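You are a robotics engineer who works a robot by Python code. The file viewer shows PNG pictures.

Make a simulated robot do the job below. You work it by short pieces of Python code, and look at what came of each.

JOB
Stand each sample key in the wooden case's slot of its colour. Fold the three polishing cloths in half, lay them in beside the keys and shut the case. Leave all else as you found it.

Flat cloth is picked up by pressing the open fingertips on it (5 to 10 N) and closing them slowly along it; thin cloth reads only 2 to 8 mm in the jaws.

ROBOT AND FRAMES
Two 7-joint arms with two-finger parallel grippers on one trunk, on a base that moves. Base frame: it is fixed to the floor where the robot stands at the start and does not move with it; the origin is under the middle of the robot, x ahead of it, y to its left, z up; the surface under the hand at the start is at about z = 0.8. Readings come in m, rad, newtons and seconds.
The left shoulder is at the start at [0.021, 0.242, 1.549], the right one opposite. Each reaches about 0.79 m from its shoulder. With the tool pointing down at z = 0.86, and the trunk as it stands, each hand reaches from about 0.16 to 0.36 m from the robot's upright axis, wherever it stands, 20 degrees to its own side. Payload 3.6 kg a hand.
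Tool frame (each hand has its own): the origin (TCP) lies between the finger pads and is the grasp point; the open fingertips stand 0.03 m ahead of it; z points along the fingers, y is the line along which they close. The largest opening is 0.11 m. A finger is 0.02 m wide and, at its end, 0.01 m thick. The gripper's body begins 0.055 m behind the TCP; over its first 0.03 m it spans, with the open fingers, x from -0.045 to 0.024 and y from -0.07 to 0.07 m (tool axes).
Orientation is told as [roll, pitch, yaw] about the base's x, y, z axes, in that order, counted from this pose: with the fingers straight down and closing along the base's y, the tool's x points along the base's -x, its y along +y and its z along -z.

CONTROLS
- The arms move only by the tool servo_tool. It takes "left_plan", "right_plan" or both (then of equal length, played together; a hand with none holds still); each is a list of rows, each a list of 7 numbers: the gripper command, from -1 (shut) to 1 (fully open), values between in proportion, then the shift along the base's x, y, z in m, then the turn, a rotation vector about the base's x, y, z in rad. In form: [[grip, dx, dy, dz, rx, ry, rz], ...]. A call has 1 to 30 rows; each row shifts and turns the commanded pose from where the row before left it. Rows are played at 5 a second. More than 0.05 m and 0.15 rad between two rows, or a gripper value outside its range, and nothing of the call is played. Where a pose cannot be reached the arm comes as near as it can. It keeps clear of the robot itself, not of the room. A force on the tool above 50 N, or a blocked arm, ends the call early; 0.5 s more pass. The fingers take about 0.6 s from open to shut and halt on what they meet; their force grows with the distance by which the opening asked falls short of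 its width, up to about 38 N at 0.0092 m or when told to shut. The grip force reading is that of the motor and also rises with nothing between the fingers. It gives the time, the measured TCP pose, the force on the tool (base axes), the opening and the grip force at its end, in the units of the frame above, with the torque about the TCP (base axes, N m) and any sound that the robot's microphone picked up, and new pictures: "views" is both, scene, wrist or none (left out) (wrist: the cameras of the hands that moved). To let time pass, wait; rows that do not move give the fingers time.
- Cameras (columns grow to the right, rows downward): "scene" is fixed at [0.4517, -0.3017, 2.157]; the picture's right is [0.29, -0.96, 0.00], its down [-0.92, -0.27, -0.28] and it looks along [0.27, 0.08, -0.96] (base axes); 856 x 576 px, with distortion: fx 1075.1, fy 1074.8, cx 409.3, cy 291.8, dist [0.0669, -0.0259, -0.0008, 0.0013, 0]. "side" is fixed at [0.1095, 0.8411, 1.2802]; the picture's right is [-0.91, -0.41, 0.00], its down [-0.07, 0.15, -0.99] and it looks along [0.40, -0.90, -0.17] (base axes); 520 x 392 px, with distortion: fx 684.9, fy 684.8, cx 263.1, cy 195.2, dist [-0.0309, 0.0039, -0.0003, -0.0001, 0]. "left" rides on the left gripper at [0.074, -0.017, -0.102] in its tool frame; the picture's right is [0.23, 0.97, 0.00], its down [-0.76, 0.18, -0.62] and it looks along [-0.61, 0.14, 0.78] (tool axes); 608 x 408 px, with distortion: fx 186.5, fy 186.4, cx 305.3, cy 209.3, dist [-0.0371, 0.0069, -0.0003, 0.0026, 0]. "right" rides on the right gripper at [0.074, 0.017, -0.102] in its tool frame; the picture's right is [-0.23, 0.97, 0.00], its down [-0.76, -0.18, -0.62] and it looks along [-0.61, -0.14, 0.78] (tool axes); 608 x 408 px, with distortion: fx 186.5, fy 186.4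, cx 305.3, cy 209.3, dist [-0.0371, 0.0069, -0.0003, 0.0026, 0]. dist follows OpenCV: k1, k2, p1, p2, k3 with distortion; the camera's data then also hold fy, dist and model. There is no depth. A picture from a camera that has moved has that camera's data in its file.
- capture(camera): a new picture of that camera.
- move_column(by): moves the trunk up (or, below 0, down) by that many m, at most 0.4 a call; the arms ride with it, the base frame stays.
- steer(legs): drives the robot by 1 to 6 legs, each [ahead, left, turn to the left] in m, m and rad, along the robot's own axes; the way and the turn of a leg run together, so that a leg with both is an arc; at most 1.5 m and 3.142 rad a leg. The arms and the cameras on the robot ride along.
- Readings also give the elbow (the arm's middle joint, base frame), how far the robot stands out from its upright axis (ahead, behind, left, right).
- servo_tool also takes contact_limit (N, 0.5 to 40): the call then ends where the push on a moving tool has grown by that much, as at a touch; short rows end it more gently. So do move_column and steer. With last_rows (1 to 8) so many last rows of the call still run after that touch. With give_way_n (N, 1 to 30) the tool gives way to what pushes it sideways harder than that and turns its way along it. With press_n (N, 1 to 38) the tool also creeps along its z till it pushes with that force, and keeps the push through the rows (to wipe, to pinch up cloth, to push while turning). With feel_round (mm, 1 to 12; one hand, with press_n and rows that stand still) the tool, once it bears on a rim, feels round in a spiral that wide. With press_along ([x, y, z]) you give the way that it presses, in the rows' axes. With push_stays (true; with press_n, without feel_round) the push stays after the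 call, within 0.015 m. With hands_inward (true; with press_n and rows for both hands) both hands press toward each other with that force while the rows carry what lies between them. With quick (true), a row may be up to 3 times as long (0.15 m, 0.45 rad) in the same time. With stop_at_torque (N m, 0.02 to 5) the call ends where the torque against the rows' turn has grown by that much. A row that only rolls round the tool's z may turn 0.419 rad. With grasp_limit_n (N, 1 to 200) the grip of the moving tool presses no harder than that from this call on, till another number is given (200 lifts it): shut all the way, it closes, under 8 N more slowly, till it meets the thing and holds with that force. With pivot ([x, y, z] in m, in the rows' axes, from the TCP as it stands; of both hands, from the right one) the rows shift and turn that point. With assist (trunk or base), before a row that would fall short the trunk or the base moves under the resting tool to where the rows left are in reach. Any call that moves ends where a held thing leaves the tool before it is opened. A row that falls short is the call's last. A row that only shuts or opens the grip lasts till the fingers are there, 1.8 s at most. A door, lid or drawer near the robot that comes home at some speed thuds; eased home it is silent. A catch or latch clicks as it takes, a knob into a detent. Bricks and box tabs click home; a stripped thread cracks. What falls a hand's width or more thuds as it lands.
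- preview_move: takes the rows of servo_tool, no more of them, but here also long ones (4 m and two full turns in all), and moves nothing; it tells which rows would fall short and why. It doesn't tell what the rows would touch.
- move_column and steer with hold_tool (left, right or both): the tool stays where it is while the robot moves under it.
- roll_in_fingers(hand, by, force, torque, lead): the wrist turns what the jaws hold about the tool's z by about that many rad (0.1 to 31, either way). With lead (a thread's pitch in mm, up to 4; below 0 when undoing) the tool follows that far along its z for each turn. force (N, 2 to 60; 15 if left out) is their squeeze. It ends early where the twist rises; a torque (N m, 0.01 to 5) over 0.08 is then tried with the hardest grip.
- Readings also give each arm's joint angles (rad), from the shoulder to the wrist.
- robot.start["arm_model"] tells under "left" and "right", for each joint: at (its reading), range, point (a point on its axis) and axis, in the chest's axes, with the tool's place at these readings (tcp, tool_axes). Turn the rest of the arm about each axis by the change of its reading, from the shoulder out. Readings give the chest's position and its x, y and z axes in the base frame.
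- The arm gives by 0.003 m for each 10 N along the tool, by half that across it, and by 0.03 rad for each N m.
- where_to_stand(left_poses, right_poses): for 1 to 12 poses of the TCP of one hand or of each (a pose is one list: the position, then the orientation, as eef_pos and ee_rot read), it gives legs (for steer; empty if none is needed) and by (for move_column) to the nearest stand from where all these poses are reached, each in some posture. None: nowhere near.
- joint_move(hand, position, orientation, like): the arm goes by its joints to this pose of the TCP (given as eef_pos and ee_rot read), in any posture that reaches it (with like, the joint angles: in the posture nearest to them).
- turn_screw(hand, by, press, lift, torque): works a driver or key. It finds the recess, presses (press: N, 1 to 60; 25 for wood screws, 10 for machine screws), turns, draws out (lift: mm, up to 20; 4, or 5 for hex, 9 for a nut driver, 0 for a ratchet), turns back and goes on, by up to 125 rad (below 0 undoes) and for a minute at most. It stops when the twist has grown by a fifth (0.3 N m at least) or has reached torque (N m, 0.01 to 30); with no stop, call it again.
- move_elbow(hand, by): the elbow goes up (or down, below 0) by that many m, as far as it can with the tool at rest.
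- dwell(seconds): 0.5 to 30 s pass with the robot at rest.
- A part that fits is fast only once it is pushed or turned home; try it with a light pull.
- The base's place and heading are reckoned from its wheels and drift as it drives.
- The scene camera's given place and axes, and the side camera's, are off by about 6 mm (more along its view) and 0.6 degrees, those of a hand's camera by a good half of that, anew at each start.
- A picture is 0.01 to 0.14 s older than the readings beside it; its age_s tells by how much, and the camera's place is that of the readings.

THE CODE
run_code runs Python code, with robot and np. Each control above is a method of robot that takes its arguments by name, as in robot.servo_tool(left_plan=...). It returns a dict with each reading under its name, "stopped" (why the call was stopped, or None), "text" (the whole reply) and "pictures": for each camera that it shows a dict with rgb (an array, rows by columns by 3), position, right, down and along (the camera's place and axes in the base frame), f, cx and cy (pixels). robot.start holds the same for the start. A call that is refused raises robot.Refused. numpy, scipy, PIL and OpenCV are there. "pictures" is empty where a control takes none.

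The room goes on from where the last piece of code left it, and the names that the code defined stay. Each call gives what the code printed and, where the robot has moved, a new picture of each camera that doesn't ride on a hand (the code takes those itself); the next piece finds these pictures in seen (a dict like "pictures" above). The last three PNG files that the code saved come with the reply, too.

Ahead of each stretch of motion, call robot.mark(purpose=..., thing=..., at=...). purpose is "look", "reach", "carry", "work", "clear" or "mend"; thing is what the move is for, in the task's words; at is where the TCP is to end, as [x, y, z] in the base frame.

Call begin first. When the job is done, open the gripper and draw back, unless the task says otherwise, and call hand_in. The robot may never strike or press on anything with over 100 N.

Request:
begin()

```text
The code runs in /workdir/runs/start0.
t: 0.0
left_eef_pos: [0.4072, 0.0569, 1.1605]
left_ee_rot: [-0.009, 0.005, 0.001]
left_contact_force: [0.0, 0.0, 0.0]
left_wrist_torque: [0.0, 0.0, 0.0]
left_gripper_width: 0.1099
left_gripper_force: 0.2
left_joint angles: [0.384, -0.138, -0.445, 1.539, 1.063, -2.525, 1.491]
left_elbow: [0.16, 0.1861, 1.274]
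right_eef_pos: [0.4167, -0.3891, 1.1426]
right_ee_rot: [-0.005, 0.005, 0.0]
right_contact_force: [0.0, 0.0, 0.0]
right_wrist_torque: [0.0, 0.0, 0.0]
right_gripper_width: 0.1099
right_gripper_force: 0.1
right_joint angles: [0.733, 0.995, -1.07, 1.525, 1.618, -1.585, 0.941]
right_elbow: [0.1593, -0.4891, 1.4159]
trunk travel left (down, up): [-0.662, 0.101]
robot x, y, heading: [-0.0014, 0.0001, -0.004]
stands out: [0.48, 0.27, 0.3, 0.56]
chest position: [0.0012, -0.0003, 1.5488]
chest axes: [[1.0, 0.0, -0.0027], [0.0, 1.0, 0.0002], [0.0027, -0.0002, 1.0]]
at 0 s; pictures: scene, side
```

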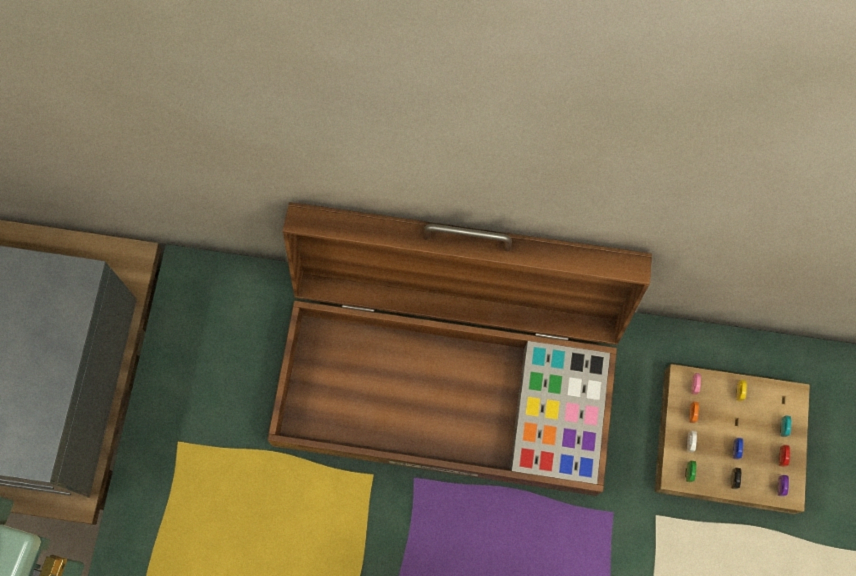

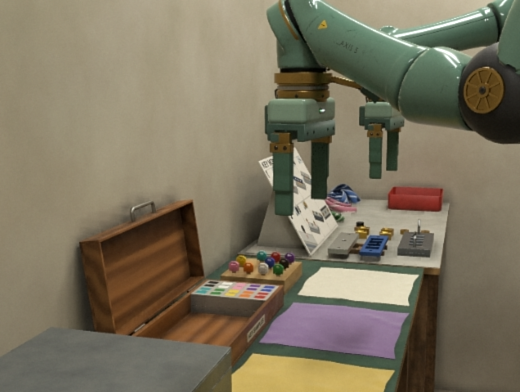

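```python
import cv2, json
from PIL import Image
print(robot.start.keys())
print(robot.start["arm_model"])
P={}
for c in ["scene","side","left","right"]:
    r=robot.capture(camera=c)
    P[c]=r["pictures"][c]
    print(c,{k:v for k,v in P[c].items() if k!='rgb'})
def save(rgb,name,s=1,box=None):
    im=Image.fromarray(np.asarray(rgb).astype(np.uint8))
    if box: im=im.crop(box)
    if s!=1: im=im.resize((int(im.width*s),int(im.height*s)),Image.BICUBIC)
    im.save(name)
save(P['left']['rgb'],'l.png',2)
save(P['right']['rgb'],'r.png',2)
save(P['scene']['rgb'],'s.png',4,(490,320,856,540))
```

```text
dict_keys(['stopped', 'text', 't', 'left_eef_pos', 'left_ee_rot', 'left_contact_force', 'left_wrist_torque', 'left_gripper_width', 'left_gripper_force', 'left_joint angles', 'left_elbow', 'right_eef_pos', 'right_ee_rot', 'right_contact_force', 'right_wrist_torque', 'right_gripper_width', 'right_gripper_force', 'right_joint angles', 'right_elbow', 'trunk travel left (down, up)', 'robot x, y, heading', 'stands out', 'chest position', 'chest axes', 'pictures', 'arm_model'])
{'left': {'at': [0.3838, -0.13771, -0.44576, 1.53886, 1.06343, -2.52567, 1.49016], 'range': [[-1.15192, 2.96706], [-0.40143, 2.56563], [-2.56563, 2.56563], [0.03491, 2.51327], [-2.86234, 2.86234], [-2.86234, 2.86234], [-3.00197, 3.00197]], 'point': [[0.0195, 0.174, 0.0002], [0.0195, 0.242, 0.0002], [0.0542, 0.2291, -0.0857], [0.159, 0.1866, -0.2748], [0.2452, 0.1433, -0.2684], [0.4069, 0.0589, -0.1972], [0.4068, 0.0584, -0.2522]], 'axis': [[0.0, -1.0, 0.0002], [0.9271, 0.0001, 0.3748], [-0.3713, 0.1375, 0.9183], [-0.4461, -0.8938, -0.0465], [-0.8258, 0.4311, -0.3637], [-0.8619, -0.0667, 0.5026], [0.0022, 0.0084, 1.0]], 'slides': [False, False, False, False, False, False, False], 'tcp': [0.4065, 0.0573, -0.3872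], 'tool_axes': [[-1.0, -0.0014, 0.0022], [-0.0014, 1.0, -0.0084], [-0.0022, -0.0084, -1.0]]}, 'right': {'at': [0.73251, 0.99414, -1.07076, 1.52472, 1.61792, -1.58458, 0.94073], 'range': [[-1.15192, 2.96706], [-0.40143, 2.56563], [-2.56563, 2.56563], [0.03491, 2.51327], [-2.86234, 2.86234], [-2.86234, 2.86234], [-3.00197, 3.00197]], 'point': [[0.0195, -0.1734, 0.0003], [0.0195, -0.2414, 0.0003], [0.0536, -0.3199, -0.0376], [0.158, -0.489, -0.1327], [0.2472, -0.4736, -0.1667], [0.4164, -0.3876, -0.2146], [0.4163, -0.3878, -0.2696]], 'axis': [[0.0, -1.0, 0.0002], [-0.7433, -0.0001, -0.669], [0.3648, -0.8384, -0.4051], [0.3833, -0.2613, 0.8859], [0.8644, 0.4394, -0.2445], [0.6982, -0.513, -0.4994], [-0.0027, -0.0052, -1.0]], 'slides': [False, False, False, False, False, False, False], 'tcp': [0.4159, -0.3885, -0.4046], 'tool_axes': [[-1.0, 0.0003, 0.0027], [0.0002, 1.0, -0.0052], [-0.0027, -0.0052, -1.0]]}}
scene {'position': array([ 0.4517, -0.3017,  2.157 ]), 'right': array([ 0.2852, -0.9585,  0.    ]), 'down': array([-0.9196, -0.2736, -0.2819]), 'along': array([ 0.2702,  0.0804, -0.9594]), 'f': 1075.1, 'cx': 409.3, 'cy': 291.8, 'fy': 1074.8, 'dist': array([ 0.0669, -0.0259, -0.0008,  0.0013,  0.    ]), 'model': 'radial', 'age_s': 0.038}
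side {'position': array([0.1095, 0.8411, 1.2802]), 'right': array([-0.9123, -0.4095,  0.    ]), 'down': array([-0.0678,  0.1511, -0.9862]), 'along': array([ 0.4038, -0.8997, -0.1656]), 'f': 684.9, 'cx': 263.1, 'cy': 195.2, 'fy': 684.8, 'dist': array([-0.0309,  0.0039, -0.0003, -0.0001,  0.    ]), 'model': 'radial', 'age_s': 0.052}
left {'position': array([0.3337, 0.0402, 1.2631]), 'right': array([-0.2294,  0.9733, -0.0043]), 'down': array([0.7648, 0.1831, 0.6177]), 'along': array([ 0.6021,  0.1384, -0.7864]), 'f': 186.5, 'cx': 305.3, 'cy': 209.3, 'fy': 186.4, 'dist': array([-0.0371,  0.0069, -0.0003,  0.0026,  0.    ]), 'model': 'radial', 'age_s': 0.049}
right {'position': array([ 0.3435, -0.3716,  1.2456]), 'right': array([ 0.2263,  0.9741, -0.004 ]), 'down': array([ 0.7657, -0.1754,  0.6189]), 'along': array([ 0.6022, -0.1432, -0.7855]), 'f': 186.5, 'cx': 305.3, 'cy': 209.3, 'fy': 186.4, 'dist': array([-0.0371,  0.0069, -0.0003,  0.0026,  0.    ]), 'model': 'radial', 'age_s': 0.039}
at 0 s; pictures: l.png, r.png, s.png
```

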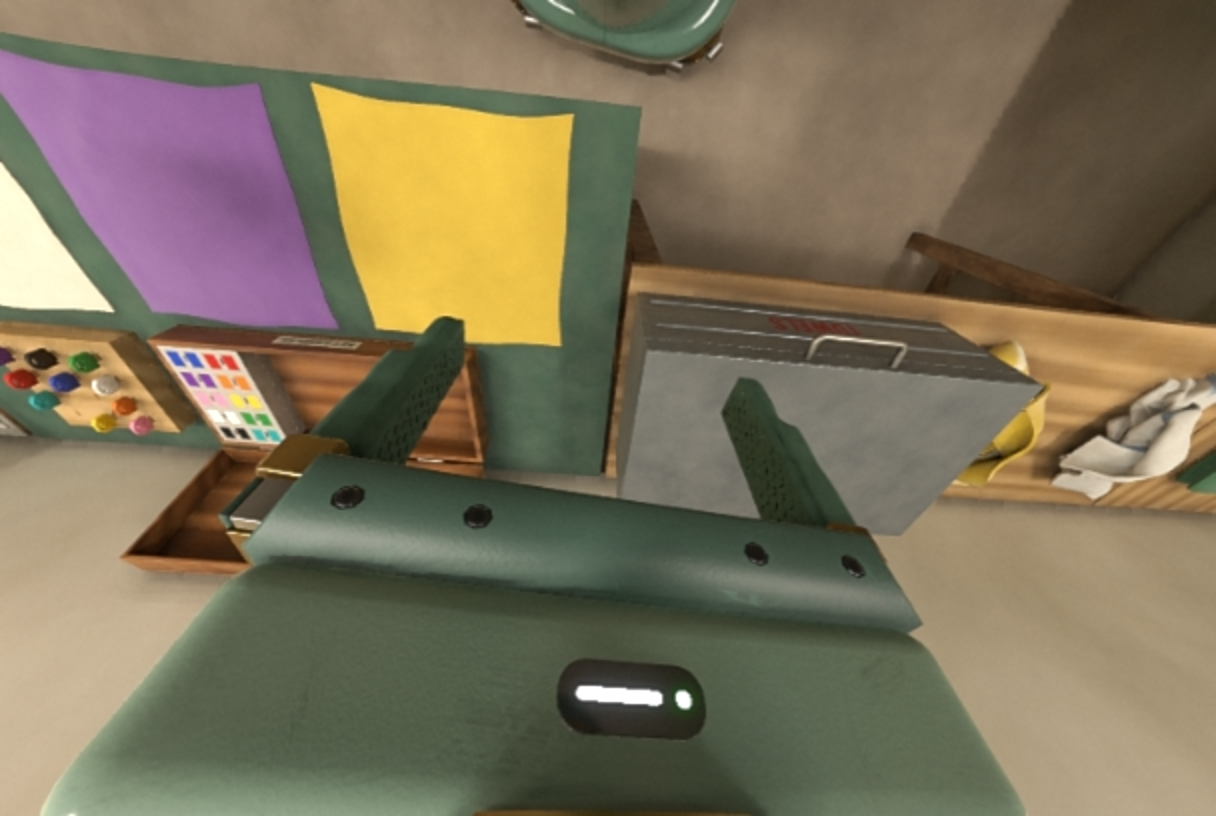

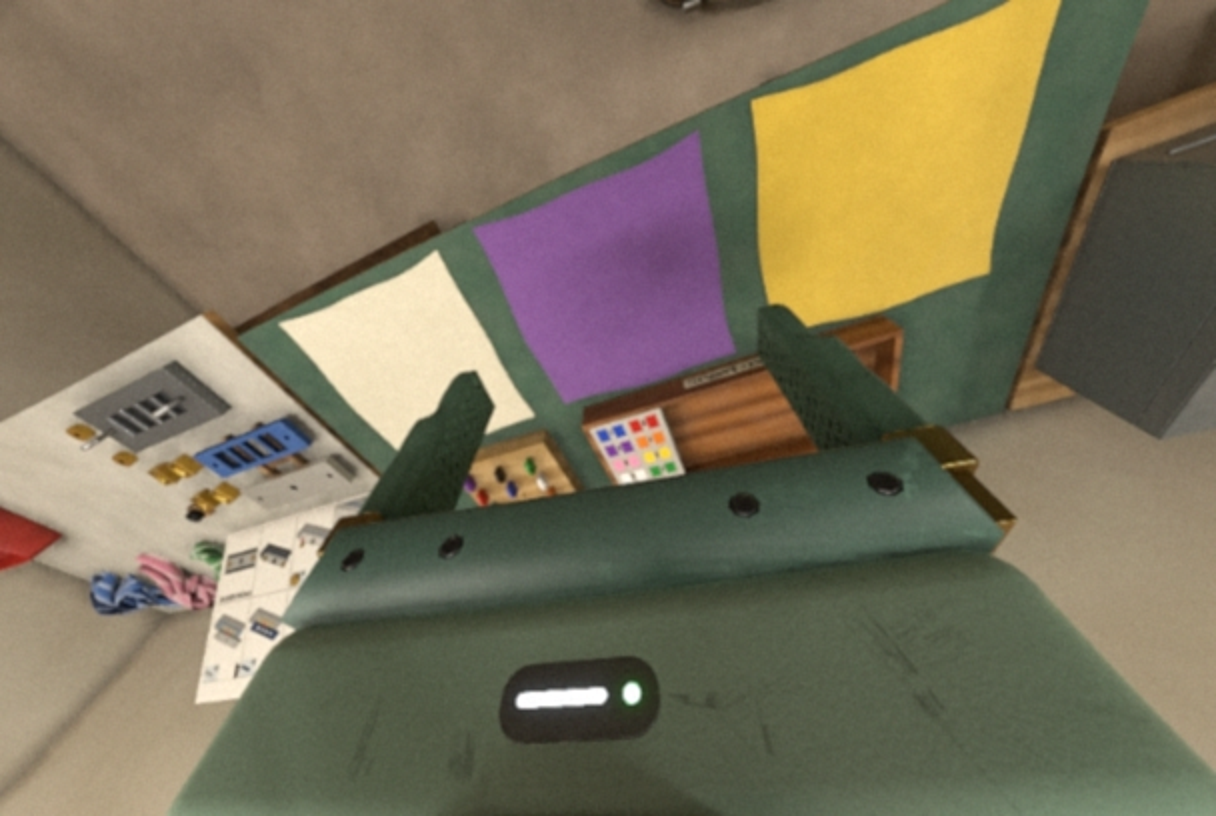

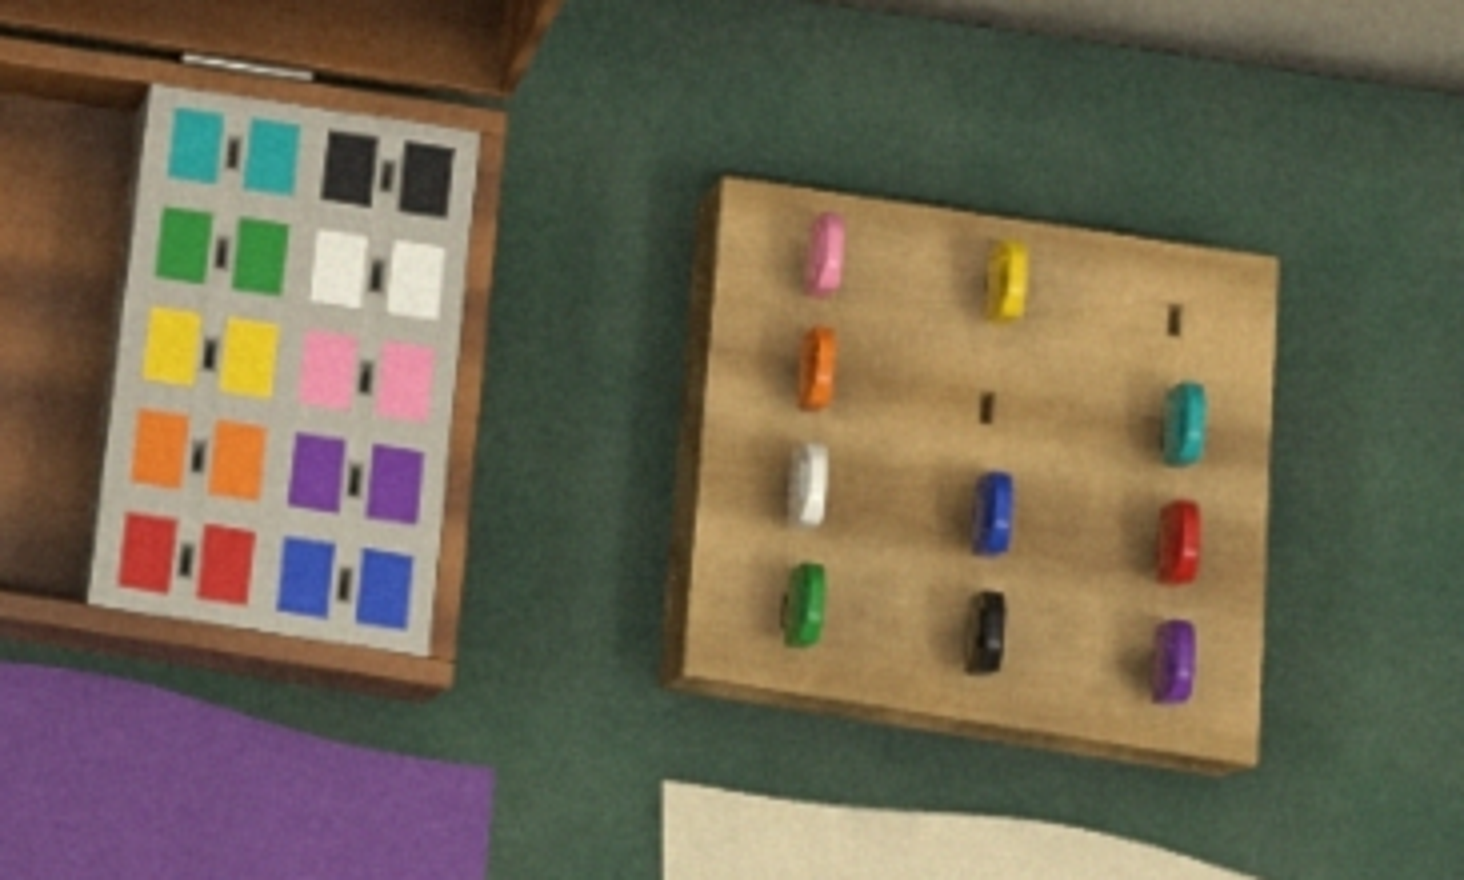

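```python
from scipy.spatial.transform import Rotation as Rot
def K(c): return np.array([[c['f'],0,c['cx']],[0,c.get('fy',c['f']),c['cy']],[0,0,1.]])
def Rm(c):
    R=np.array([c['right'],c['down'],c['along']],float)
    u,s,vt=np.linalg.svd(R); return u@vt
def ray(c,u,v):
    p=cv2.undistortPointsIter(np.array([[[u,v]]],float),K(c),np.array(c['dist'],float),None,None,(3,50,1e-10))[0,0]
    d=Rm(c).T@np.array([p[0],p[1],1.]); return np.array(c['position'],float), d/np.linalg.norm(d)
def onz(c,u,v,z):
    o,d=ray(c,u,v); return o+d*(z-o[2])/d[2]
def proj(c,X):
    X=np.atleast_2d(np.array(X,float))
    q=(X-np.array(c['position']))@Rm(c).T
    uv,_=cv2.projectPoints(q.reshape(-1,1,3),np.zeros(3),np.zeros(3),K(c),np.array(c['dist'],float))
    return uv.reshape(-1,2) if len(X)>1 else uv.reshape(2)
def tri(obs):
    A=np.zeros((3,3));b=np.zeros(3)
    for c,u,v in obs:
        o,d=ray(c,u,v); M=np.eye(3)-np.outer(d,d); A+=M;b+=M@o
    X=np.linalg.solve(A,b)
    return X,[np.round(proj(c,X)-np.array([u,v]),1) for c,u,v in obs]
def avgcap(cam,n=6):
    ps=[robot.capture(camera=cam)["pictures"][cam] for _ in range(n)]
    c=dict(ps[0]); c['rgb']=np.mean([p['rgb'].astype(float) for p in ps],0); return c
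P0={c:avgcap(c) for c in ["scene","side","left","right"]}
def grid(c,name,box,s,step=10):
    from PIL import ImageDraw
    rgb=c['rgb'] if isinstance(c,dict) else c
    im=Image.fromarray(np.clip(rgb,0,255).astype(np.uint8)).crop(box)
    im=im.resize((int(im.width*s),int(im.height*s)),Image.BICUBIC)
    d=ImageDraw.Draw(im)
    for u in range((box[0]//step+1)*step,box[2],step):
        x=(u-box[0]+.5)*s; d.line([(x,0),(x,8)],fill=(255,255,0)); d.text((x+2,8),str(u),fill=(255,255,0))
    for v in range((box[1]//step+1)*step,box[3],step):
        y=(v-box[1]+.5)*s; d.line([(0,y),(8,y)],fill=(255,255,0)); d.text((10,y-5),str(v),fill=(255,255,0))
    im.save(name)
grid(P0['side'],'a.png',(60,190,330,392),5)
grid(P0['left'],'b.png',(0,130,260,300),5)
grid(P0['scene'],'c.png',(250,190,670,510),3,20)
```

```text
at 0 s; pictures: a.png, b.png, c.png
```

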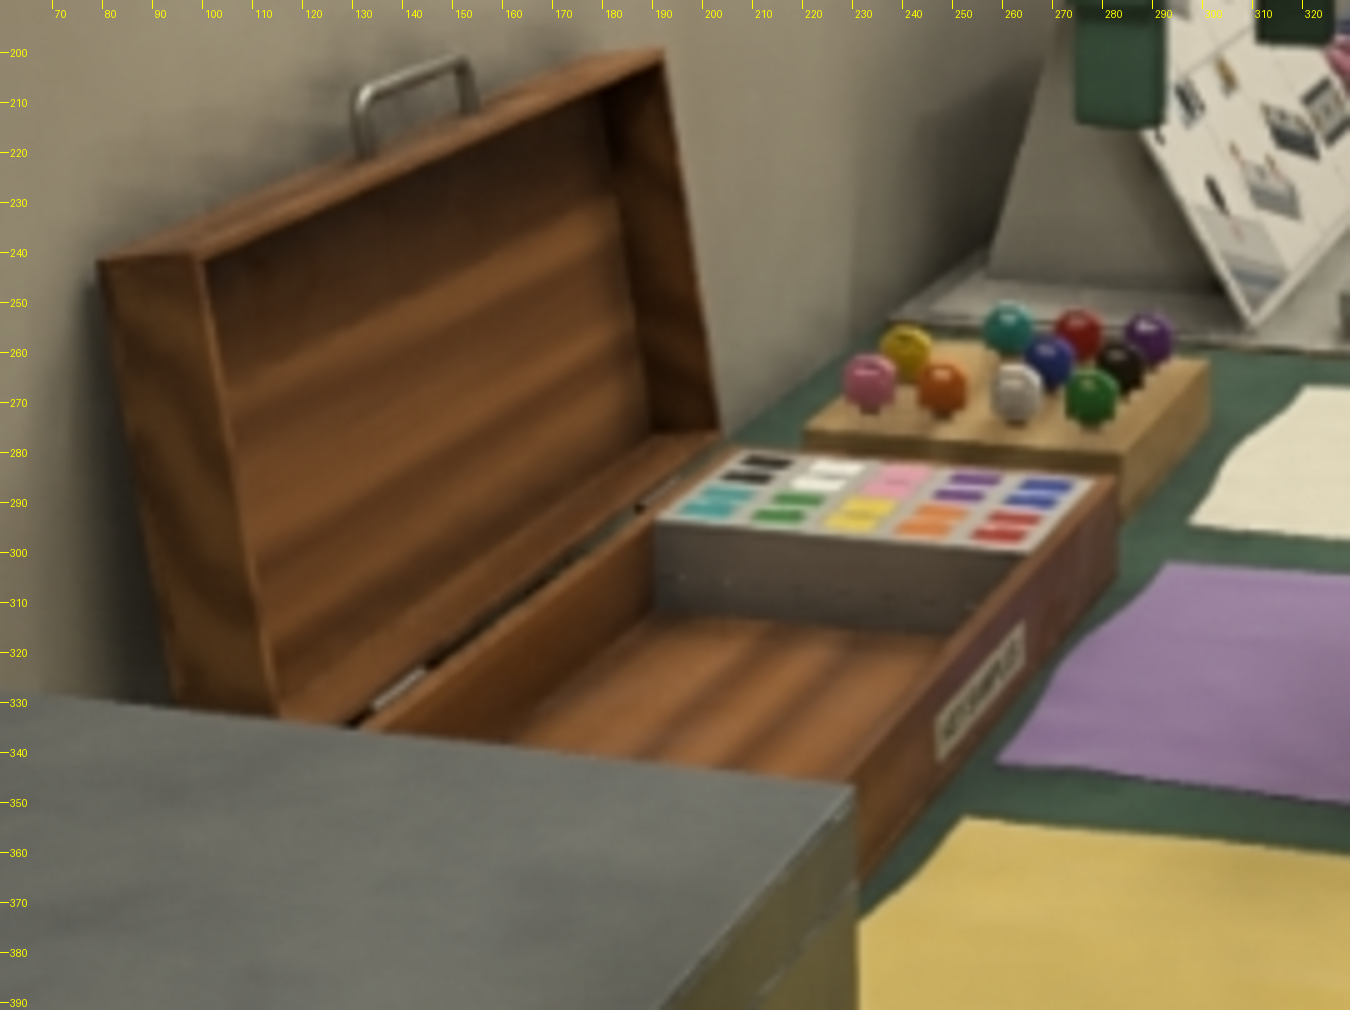

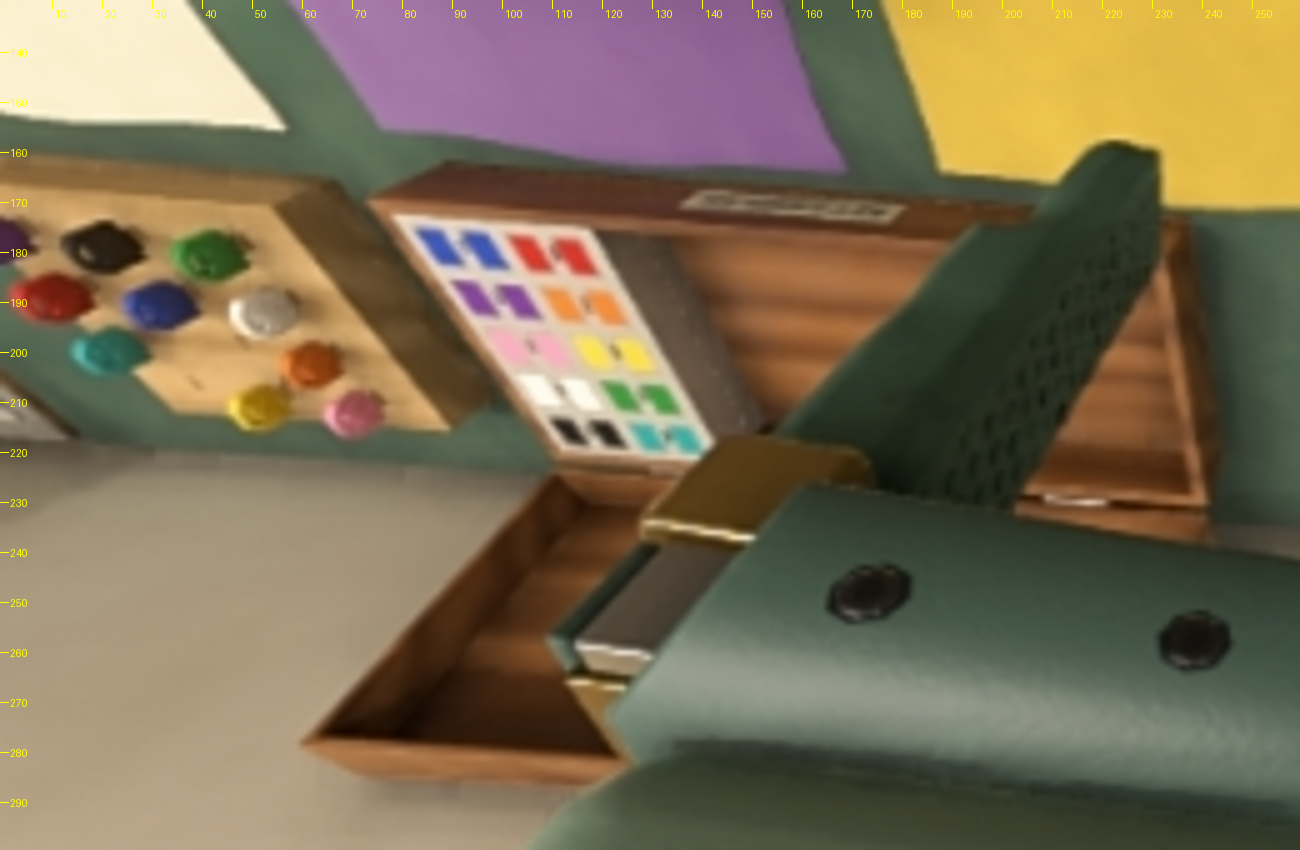

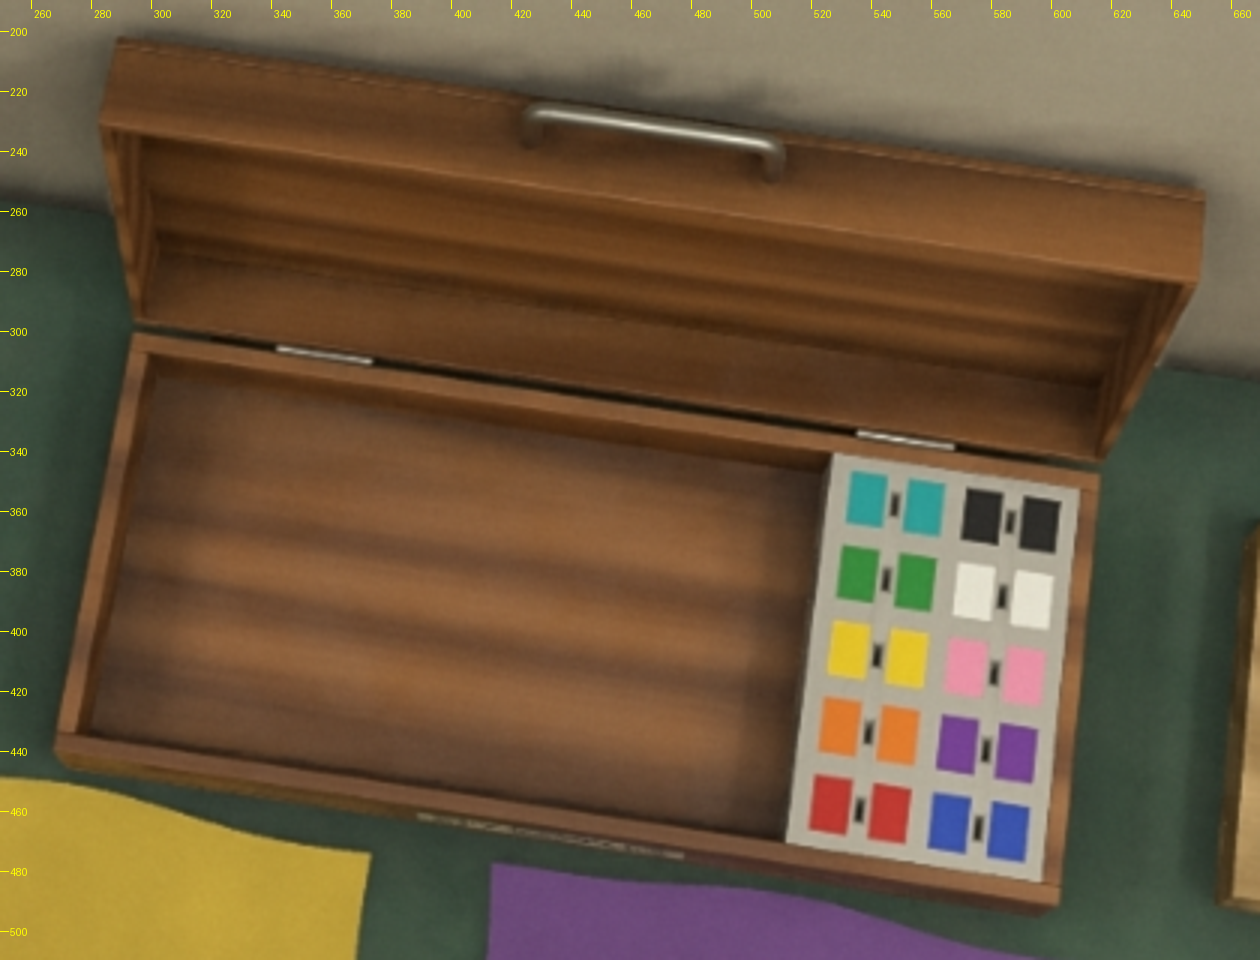

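```python
grid(P0['right'],'a.png',(210,160,400,270),7)
grid(P0['side'],'b.png',(220,230,450,392),6)
grid(P0['left'],'c.png',(0,0,340,250),4,20)
```

```text
at 0 s; pictures: a.png, b.png, c.png
```

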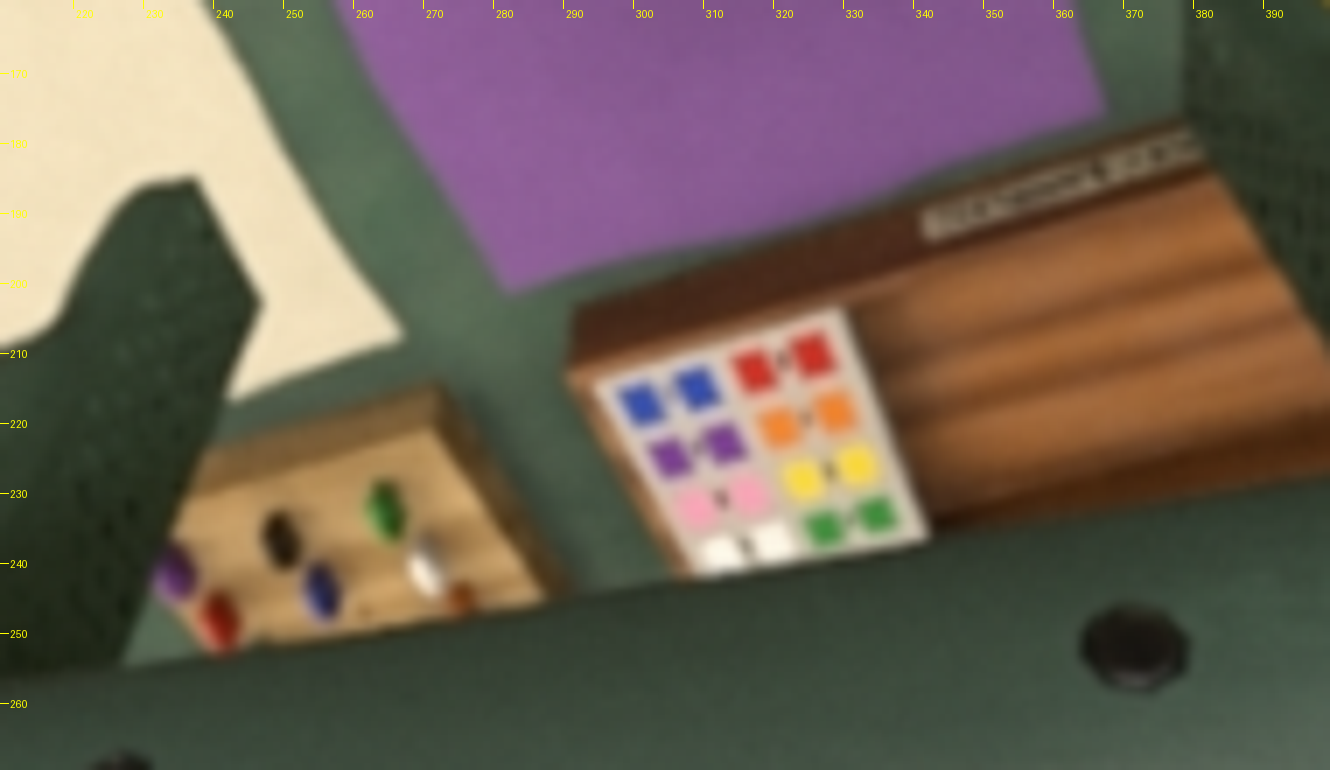

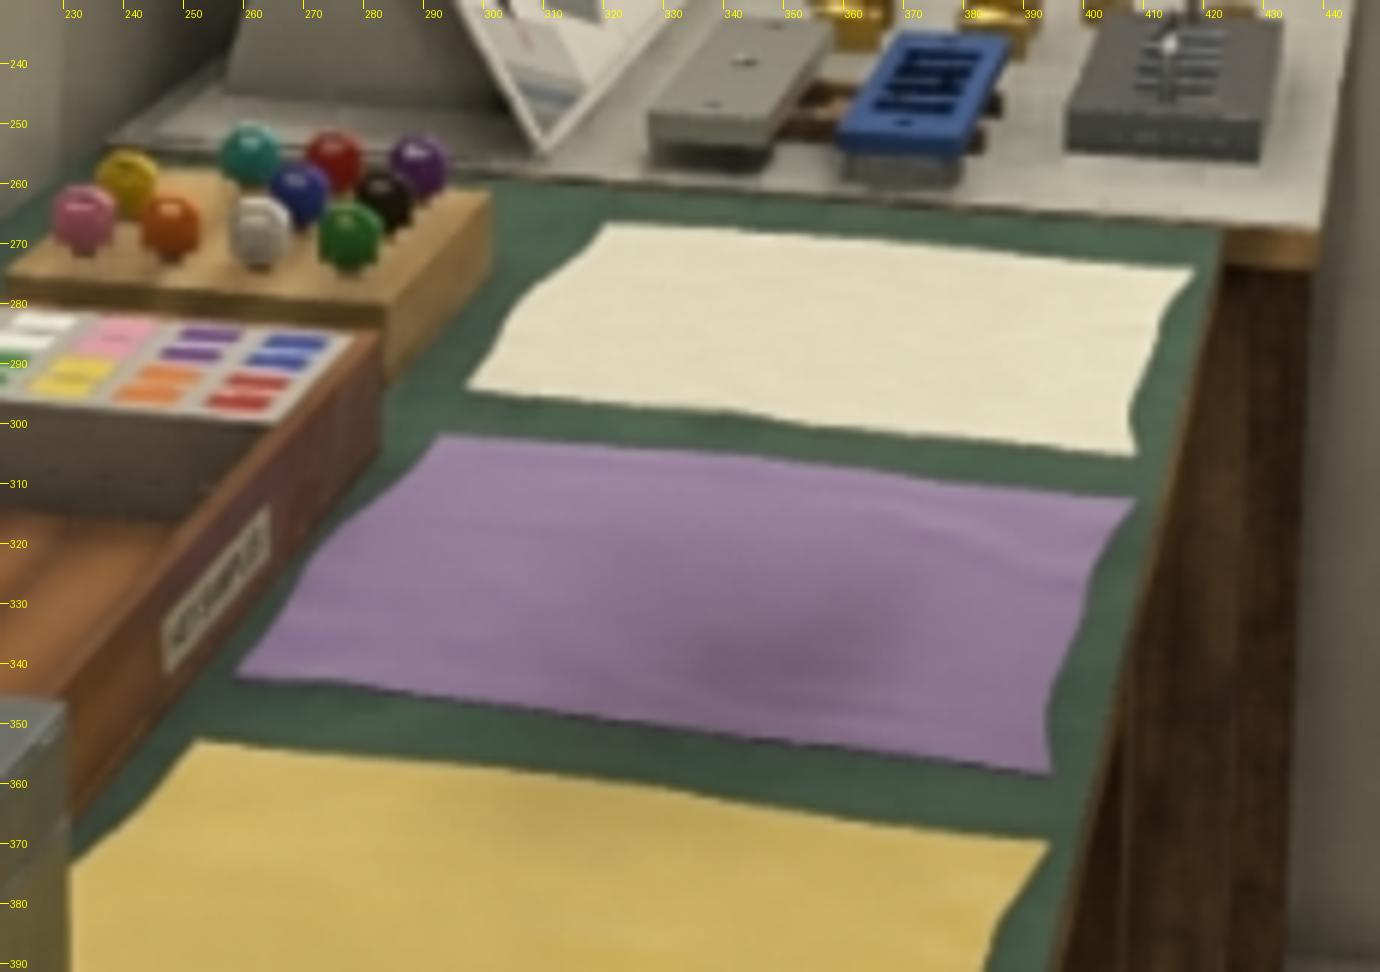

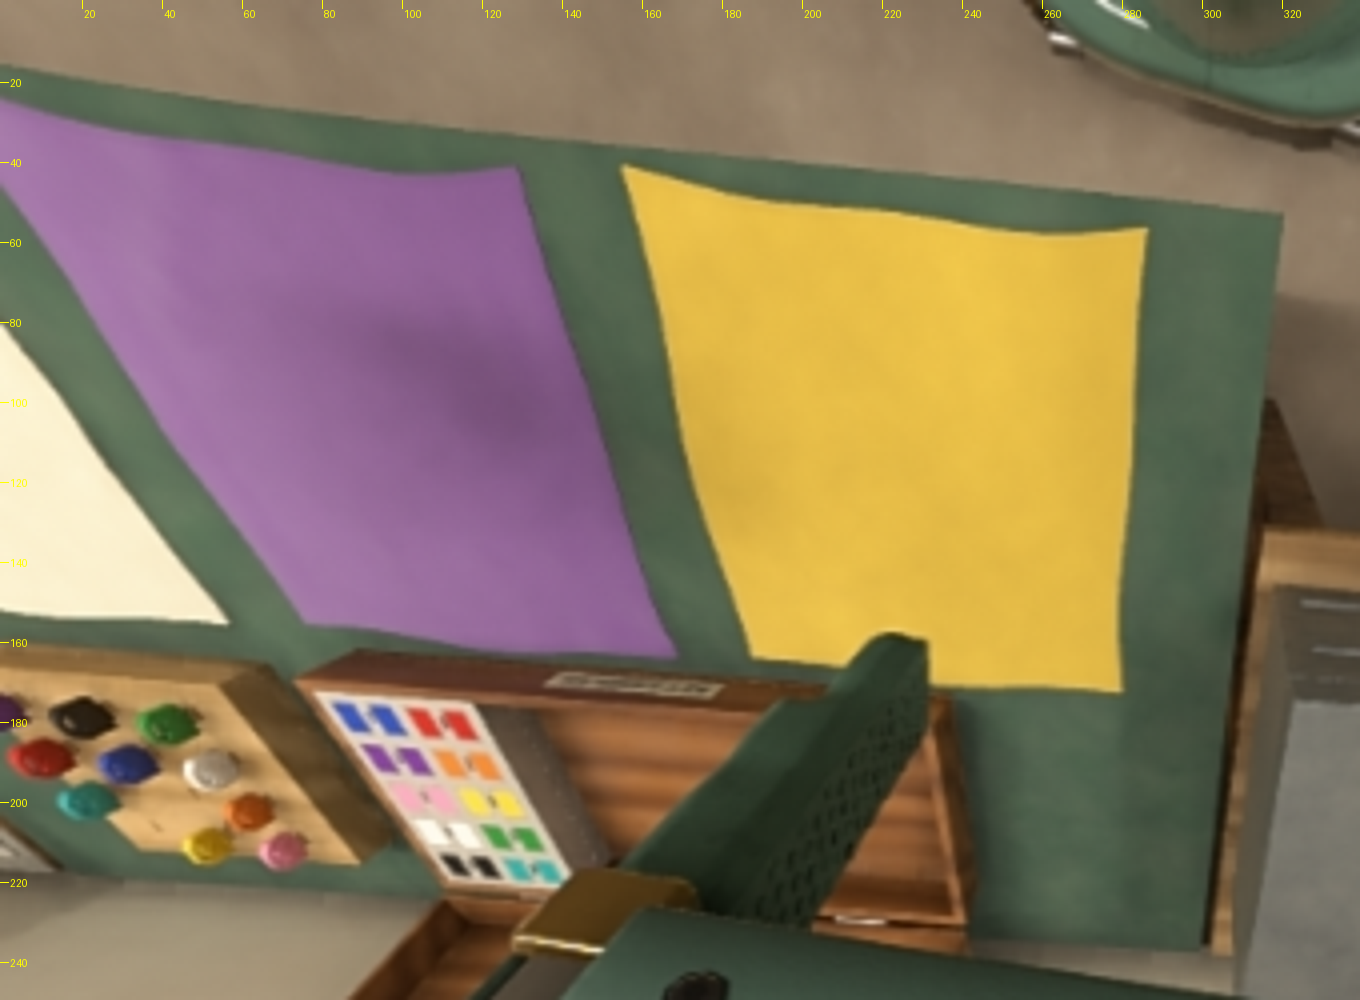

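```python
from scipy.optimize import least_squares
def cv(x0,y0,s): return lambda X,Y:(x0+X/s-.5,y0+Y/s-.5)
sc4=cv(490,320,4); sc3=cv(250,190,3); sd5=cv(60,190,5); sd6=cv(220,230,6); l5=cv(0,130,5); l4=cv(0,0,4); r7=cv(210,160,7); r2=cv(0,0,2); one=lambda X,Y:(X,Y)
OBS={
'k_pink':{'scene':sc4(826,255),'side':sd5(870,380),'left':l5(355,413)},
'k_yellow':{'scene':sc4(1008,281),'side':sd5(905,350),'left':l5(260,407)},
'k_orange':{'scene':sc4(818,368),'side':sd5(942,387),'left':l5(312,365)},
'k_teal':{'scene':sc4(1185,424),'side':sd5(1008,328),'left':l5(108,351)},
'k_white':{'scene':sc4(808,485),'side':sd5(1016,391),'left':l5(263,313),'right':r7(426,571)},
'k_blue':{'scene':sc4(993,513),'side':sd5(1049,361),'left':l5(158,305),'right':r7(322,592)},
'k_red':{'scene':sc4(1180,543),'side':sd5(1078,334),'left':l5(50,298),'right':r7(220,621)},
'k_green':{'scene':sc4(805,605),'side':sd5(1091,396),'left':l5(209,255),'right':r7(385,510)},
'k_black':{'scene':sc4(986,632),'side':sd5(1120,365),'left':l5(102,247),'right':r7(282,540)},
'k_purple':{'scene':sc4(1174,661),'side':sd5(1149,337),'right':r7(176,573)},
's_teal':{'scene':sc3(895,504),'side':sd5(717,503),'left':l5(665,437)},
's_black':{'scene':sc3(1010,521),'side':sd5(758,470),'left':l5(588,432)},
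's_green':{'scene':sc3(886,579),'side':sd5(789,507),'left':l5(641,397),'right':r7(851,521)},
's_white':{'scene':sc3(1002,597),'side':sd5(827,476),'left':l5(561,392),'right':r7(746,546)},
's_yellow':{'scene':sc3(877,656),'side':sd5(861,514),'left':l5(614,353),'right':r7(830,472)},
's_pink':{'scene':sc3(994,673),'side':sd5(897,482),'left':l5(531,348),'right':r7(722,500)},
's_orange':{'scene':sc3(868,733),'side':sd5(933,520),'left':l5(584,306),'right':r7(807,419)},
's_purple':{'scene':sc3(986,750),'side':sd5(968,487),'left':l5(498,300),'right':r7(697,450)},
's_red':{'scene':sc3(859,809),'side':sd5(1007,526),'left':l5(554,256),'right':r7(784,362)},
's_blue':{'scene':sc3(978,828),'side':sd5(1039,493),'left':l5(463,250),'right':r7(669,396)},
'w_fl':{'scene':sc4(663,780),'side':sd6(466,387),'left':l4(230,624),'right':r7(404,338)},
'p_fr':{'scene':sc4(494,769),'side':sd6(441,435),'left':l4(303,624),'right':r7(508,294)},
'p_fl':{'scene':sc3(491,863),'side':sd6(234,675),'left':l4(678,658),'right':r7(1106,113)},
'y_fr':{'scene':sc3(371,853),'side':sd6(196,740),'left':l4(751,658)},
'y_fl':{'scene':(178,442),'left':l4(1123,691),'right':r2(990,273)},
'y_nl':{'left':l4(1148,227)},
'y_nr':{'side':sd6(1050,842),'left':l4(622,164),'right':r2(751,99)},
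'p_nl':{'side':sd6(1051,773),'left':l4(517,167),'right':r2(699,131)},
'p_nr':{'side':sd6(1137,499),'right':r2(474,228)},
'w_nl':{'side':sd6(1137,456),'right':r2(438,251)},
'w_nr':{'side':sd6(1195,270),'right':r2(279,323)},
'w_fr':{'side':sd6(605,224)},
'c_nr':{'scene':sc3(1060,886),'side':sd5(1116,476),'left':l5(371,200),'right':r7(566,374)},
'c_fr':{'scene':sc3(1100,476),'left':l5(556,465)},
'c_nl':{'scene':sc3(57,733),'right':r2(902,333)},
'c_fl':{'scene':sc3(134,333),'left':l5(1208,505)},
'i_nl':{'scene':sc3(786,842),'side':sd5(1027,551),'left':l5(594,228),'right':r7(841,308)},
'i_fl':{'scene':sc3(833,453),'side':sd5(657,520)},
'lid_r_in':{'scene':sc3(1197,283),'side':sd5(664,61),'left':l5(302,742)},
'lid_l_in':{'scene':sc3(99,122),'side':sd5(197,251)},
'lid_l_out':{'scene':sc3(118,37),'side':sd5(98,260)},
'lid_r_out':{'scene':sc3(1205,190),'side':sd5(598,52),'left':l5(362,776)},
'h_l':{'scene':sc3(536,112),'side':sd5(362,97)},
'h_r':{'scene':sc3(776,146),'side':sd5(463,63)},
'r_nl':{'scene':sc4(686,676),'side':sd5(1120,452),'left':l5(274,206),'right':r7(430,428)},
'r_fl':{'scene':sc4(724,177),'side':sd5(803,429),'left':l5(447,430)},
'r_nr':{'scene':sc4(1257,763),'side':sd5(1210,360)},
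}
def adj(c,d):
    c=dict(c); R=Rm(c)@Rot.from_rotvec(d[3:]).as_matrix().T
    c['position']=np.array(c['position'])+d[:3]; c['right'],c['down'],c['along']=R; return c
cams=['scene','side','left','right']
names=[n for n in OBS if len(OBS[n])>1]
X0=np.array([tri([(P0[c],*uv) for c,uv in OBS[n].items()])[0] for n in names])
def res(p):
    C={c:adj(P0[c],p[6*i:6*i+6]) for i,c in enumerate(cams)}
    X=p[24:].reshape(-1,3); r=[]
    for c in cams:
        idx=[i for i,n in enumerate(names) if c in OBS[n]]
        r+=list(((proj(C[c],X[idx])-np.array([OBS[names[i]][c] for i in idx]))/0.4).ravel())
    for i,c in enumerate(cams):
        s=(0.004,0.006) if i<2 else (0.003,0.005)
        r+=list(p[6*i:6*i+3]/s[0])+list(p[6*i+3:6*i+6]/s[1])
    return np.array(r)
sol=least_squares(res,np.r_[np.zeros(24),X0.ravel()],loss='soft_l1')
print(np.round(sol.x[:24].reshape(4,6),4), np.std(sol.fun))
C0={c:adj(P0[c],sol.x[6*i:6*i+6]) for i,c in enumerate(cams)}
PT={n:x for n,x in zip(names,sol.x[24:].reshape(-1,3))}
for n in names: print(n,np.round(PT[n],4),[np.round(proj(C0[c],PT[n])-uv,1).tolist() for c,uv in OBS[n].items()])
```

```text
[[-0.0005 -0.0007  0.0002 -0.0041 -0.0089 -0.0024]
 [ 0.0001 -0.0013  0.002  -0.0011  0.0021  0.0008]
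 [-0.003   0.0022 -0.0013  0.0041  0.0042  0.0007]
 [ 0.0036 -0.0007  0.     -0.0041 -0.001  -0.0025]] 0.8563899079280323
k_pink [ 0.8205 -0.5718  0.8468] [[-0.0, -0.0], [0.0, 0.3], [-0.2, 0.1]]
k_yellow [ 0.8283 -0.6266  0.8475] [[-0.0, -0.1], [0.2, 0.2], [-0.1, 0.2]]
k_orange [ 0.7851 -0.5769  0.8467] [[-0.0, 0.0], [-0.0, 0.1], [-0.0, 0.1]]
k_teal [ 0.7996 -0.6861  0.8486] [[0.0, 0.0], [0.2, -0.1], [0.2, 0.2]]
k_white [ 0.7486 -0.5812  0.8483] [[0.1, 0.0], [-0.0, -0.1], [-0.0, 0.2], [0.5, -0.9]]
k_blue [ 0.7561 -0.6361  0.8484] [[0.1, 0.2], [-0.1, -0.0], [0.1, 0.2], [0.1, 0.1]]
k_red [ 0.7637 -0.6912  0.8484] [[0.0, -0.1], [0.2, -0.2], [0.0, -0.1], [0.1, -0.2]]
k_green [ 0.7128 -0.5878  0.8479] [[0.1, 0.1], [0.1, 0.1], [0.0, 0.1], [0.3, 0.2]]
k_black [ 0.7204 -0.6409  0.8483] [[-0.1, 0.0], [0.0, 0.4], [-0.1, 0.2], [-0.1, 0.3]]
k_purple [ 0.7279 -0.6956  0.8494] [[0.0, 0.1], [-0.1, -0.1], [0.1, -0.1]]
s_teal [ 0.8014 -0.3893  0.8413] [[0.1, 0.0], [0.2, -0.1], [0.6, 0.3]]
s_black [ 0.8078 -0.4369  0.842 ] [[0.1, 0.1], [0.0, -0.1], [0.2, 0.2]]
s_green [ 0.7691 -0.3934  0.8424] [[0.0, 0.0], [0.1, 0.0], [0.1, 0.1], [-0.0, 0.1]]
s_white [ 0.7757 -0.4412  0.8419] [[0.0, -0.1], [0.2, 0.0], [0.0, -0.2], [0.1, 0.2]]
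s_yellow [ 0.7369 -0.3977  0.8425] [[-0.0, -0.1], [0.2, -0.0], [0.0, -0.0], [-0.1, -0.1]]
s_pink [ 0.7438 -0.4455  0.8422] [[0.0, -0.1], [0.1, -0.0], [-0.1, -0.3], [0.1, 0.0]]
s_orange [ 0.705  -0.402   0.8429] [[0.0, -0.2], [0.4, -0.1], [0.1, -0.1], [0.0, 0.0]]
s_purple [ 0.7119 -0.4498  0.8428] [[-0.0, -0.1], [0.1, 0.0], [-0.1, -0.2], [0.0, -0.0]]
s_red [ 0.6737 -0.4062  0.8431] [[-0.0, -0.0], [0.1, 0.0], [-0.0, -0.2], [-0.0, 0.2]]
s_blue [ 0.6803 -0.4542  0.843 ] [[0.0, -0.2], [0.1, -0.0], [-0.1, -0.4], [0.1, 0.0]]
w_fl [ 0.6572 -0.5675  0.8   ] [[0.0, 0.1], [-0.6, -0.0], [-0.1, -0.0], [0.0, -0.2]]
p_fr [ 0.6458 -0.5171  0.7989] [[0.0, -0.1], [0.1, -0.6], [0.4, -0.2], [-0.1, -0.1]]
p_fl [ 0.6157 -0.2682  0.799 ] [[0.1, -0.1], [0.2, -0.1], [0.3, -0.0], [0.1, 0.0]]
y_fr [ 0.6056 -0.2189  0.7979] [[0.1, -0.1], [0.3, -0.1], [0.4, 0.1]]
y_fl [0.5741 0.029  0.7985] [[-0.1, -0.0], [-0.2, 0.3], [-0.1, -0.2]]
y_nr [ 0.3528 -0.2459  0.8   ] [[0.1, 0.2], [-0.1, -0.2], [0.2, 0.4]]
p_nl [ 0.3649 -0.2955  0.8   ] [[-0.2, -0.2], [0.2, 0.1], [-0.3, -0.4]]
p_nr [ 0.3939 -0.5422  0.8012] [[-0.3, -0.0], [-0.1, -0.2]]
w_nl [ 0.4059 -0.5939  0.7994] [[-0.6, -0.0], [-0.2, -0.4]]
w_nr [ 0.4352 -0.8459  0.7995] [[-0.0, -0.0], [-0.0, -0.0]]
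c_nr [ 0.663  -0.4925  0.8412] [[0.0, 3.7], [-0.9, 0.4], [-0.1, 0.5], [0.2, 0.5]]
c_fr [ 0.8376 -0.4681  0.842 ] [[-0.1, -0.2], [-0.3, -1.1]]
c_nl [ 0.6112 -0.0832  0.8366] [[-0.2, 0.1], [-0.3, 0.4]]
c_fl [ 0.7823 -0.0605  0.8389] [[0.0, 0.0], [0.0, 0.0]]
i_nl [ 0.6527 -0.3809  0.8419] [[-0.3, -0.2], [0.3, 0.4], [-0.5, 0.1], [-0.3, 0.1]]
i_fl [ 0.8152 -0.359   0.8407] [[0.0, 0.2], [-0.6, -0.1]]
lid_r_in [ 0.867  -0.4632  1.019 ] [[0.0, -0.1], [0.2, -1.5], [0.2, -0.6]]
lid_l_in [ 0.8106 -0.056   1.0217] [[0.0, 0.2], [-0.3, -0.1]]
lid_l_out [ 0.8471 -0.0508  1.0159] [[0.0, 0.0], [-0.0, -0.0]]
lid_r_out [ 0.9037 -0.4581  1.0174] [[-0.1, 0.0], [-2.0, 0.2], [-0.9, -0.1]]
h_l [ 0.8534 -0.213   1.0433] [[0.0, 0.1], [-0.1, -0.0]]
h_r [ 0.8664 -0.301   1.0411] [[0.0, 0.1], [-0.2, -0.0]]
r_nl [ 0.6858 -0.5612  0.8302] [[-0.1, -0.7], [0.6, 0.6], [-0.6, -0.2], [-0.0, 0.1]]
r_fl [ 0.8403 -0.5398  0.8303] [[0.1, 0.2], [-0.2, -0.4], [0.8, 0.0]]
r_nr [ 0.7088 -0.7301  0.8312] [[0.0, 0.1], [-0.2, -0.0]]
at 0 s; pictures: none, as the robot has not moved
```

```python
YAW=0.134
A=np.array([np.cos(YAW),np.sin(YAW),0]);B=np.array([-np.sin(YAW),np.cos(YAW),0]);Z=np.array([0,0,1.])
def ab(X): X=np.array(X); return np.array([X@A,X@B,X[2]])
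def W(a,b,z): return a*A+b*B+z*Z
PT['y_nl']=onz(C0['left'],*OBS['y_nl']['left'],0.7993)
PT['w_fr']=onz(C0['side'],*OBS['w_fr']['side'],0.7993)
PT['t_nl']=onz(C0['left'],*l4(1283,213),0.7985)
PT['t_nr']=onz(C0['side'],*sd6(1222,227),0.7985)
PT['t_fl']=onz(C0['scene'],163,243,0.7985)
PT['t_f2']=onz(C0['scene'],850,340,0.7985)
for n in PT: print(n,np.round(ab(PT[n]),4))
R0=np.diag([-1.,1,-1])
def Rof(rpy): return Rot.from_euler('xyz',rpy).as_matrix()@R0
def rpyof(R): return Rot.from_matrix(R@R0.T).as_euler('xyz')
for pit in (-0.25,-0.35,-0.5):
    poses=[list(PT[n]+np.array([-0.008,0,0.02+dz]))+[0,pit,YAW] for n in ['k_pink','k_teal','k_yellow','k_purple','s_teal','s_red'] for dz in (0,0.06)]
    r=robot.where_to_stand(right_poses=poses)
    print(pit,r['text'])
grid(P0['side'],'a.png',(250,0,450,230),5)
```

```text
k_pink [ 0.7368 -0.6763  0.8468]
k_yellow [ 0.7372 -0.7317  0.8475]
k_orange [ 0.701  -0.6766  0.8467]
k_teal [ 0.7008 -0.7868  0.8486]
k_white [ 0.6643 -0.676   0.8483]
k_blue [ 0.6643 -0.7314  0.8484]
k_red [ 0.6645 -0.7871  0.8484]
k_green [ 0.6279 -0.6778  0.8479]
k_black [ 0.6284 -0.7314  0.8483]
k_purple [ 0.6284 -0.7866  0.8494]
s_teal [ 0.7422 -0.4929  0.8413]
s_black [ 0.7422 -0.5409  0.842 ]
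s_green [ 0.7097 -0.4926  0.8424]
s_white [ 0.7098 -0.5409  0.8419]
s_yellow [ 0.6772 -0.4926  0.8425]
s_pink [ 0.6777 -0.5409  0.8422]
s_orange [ 0.6449 -0.4926  0.8429]
s_purple [ 0.6454 -0.5409  0.8428]
s_red [ 0.6134 -0.4925  0.8431]
s_blue [ 0.6135 -0.541   0.843 ]
w_fl [ 0.5755 -0.6502  0.8   ]
p_fr [ 0.5709 -0.5988  0.7989]
p_fl [ 0.5744 -0.348   0.799 ]
y_fr [ 0.5709 -0.2978  0.7979]
y_fl [ 0.5729 -0.048   0.7985]
y_nr [ 0.3168 -0.2908  0.8   ]
p_nl [ 0.3221 -0.3416  0.8   ]
p_nr [ 0.3179 -0.59    0.8012]
w_nl [ 0.3229 -0.6428  0.7994]
w_nr [ 0.3183 -0.8965  0.7995]
c_nr [ 0.5912 -0.5767  0.8412]
c_fr [ 0.7675 -0.5758  0.842 ]
c_nl [ 0.5946 -0.1641  0.8366]
c_fl [ 0.7672 -0.1645  0.8389]
i_nl [ 0.596  -0.4647  0.8419]
i_fl [ 0.76   -0.4647  0.8407]
lid_r_in [ 0.7974 -0.5749  1.019 ]
lid_l_in [ 0.7958 -0.1638  1.0217]
lid_l_out [ 0.8327 -0.1635  1.0159]
lid_r_out [ 0.8344 -0.5748  1.0174]
h_l [ 0.8173 -0.3251  1.0433]
h_r [ 0.8184 -0.414   1.0411]
r_nl [ 0.6047 -0.6478  0.8302]
r_fl [ 0.7607 -0.6472  0.8303]
r_nr [ 0.6049 -0.8183  0.8312]
y_nl [ 0.3204 -0.0407  0.7993]
w_fr [ 0.5716 -0.8961  0.7993]
t_nl [0.3089 0.0239 0.7985]
t_nr [ 0.3118 -0.9724  0.7985]
t_fl [0.8299 0.0284 0.7985]
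t_f2 [ 0.8366 -0.8783  0.7985]
-0.25 legs: [[0.225, -0.3, 0.0]]
by: -0.4
-0.35 legs: [[0.225, -0.3, 0.0]]
by: -0.4
-0.5 legs: [[0.225, -0.3, 0.0]]
by: -0.4
at 0 s; pictures: scene, side, a.png
```

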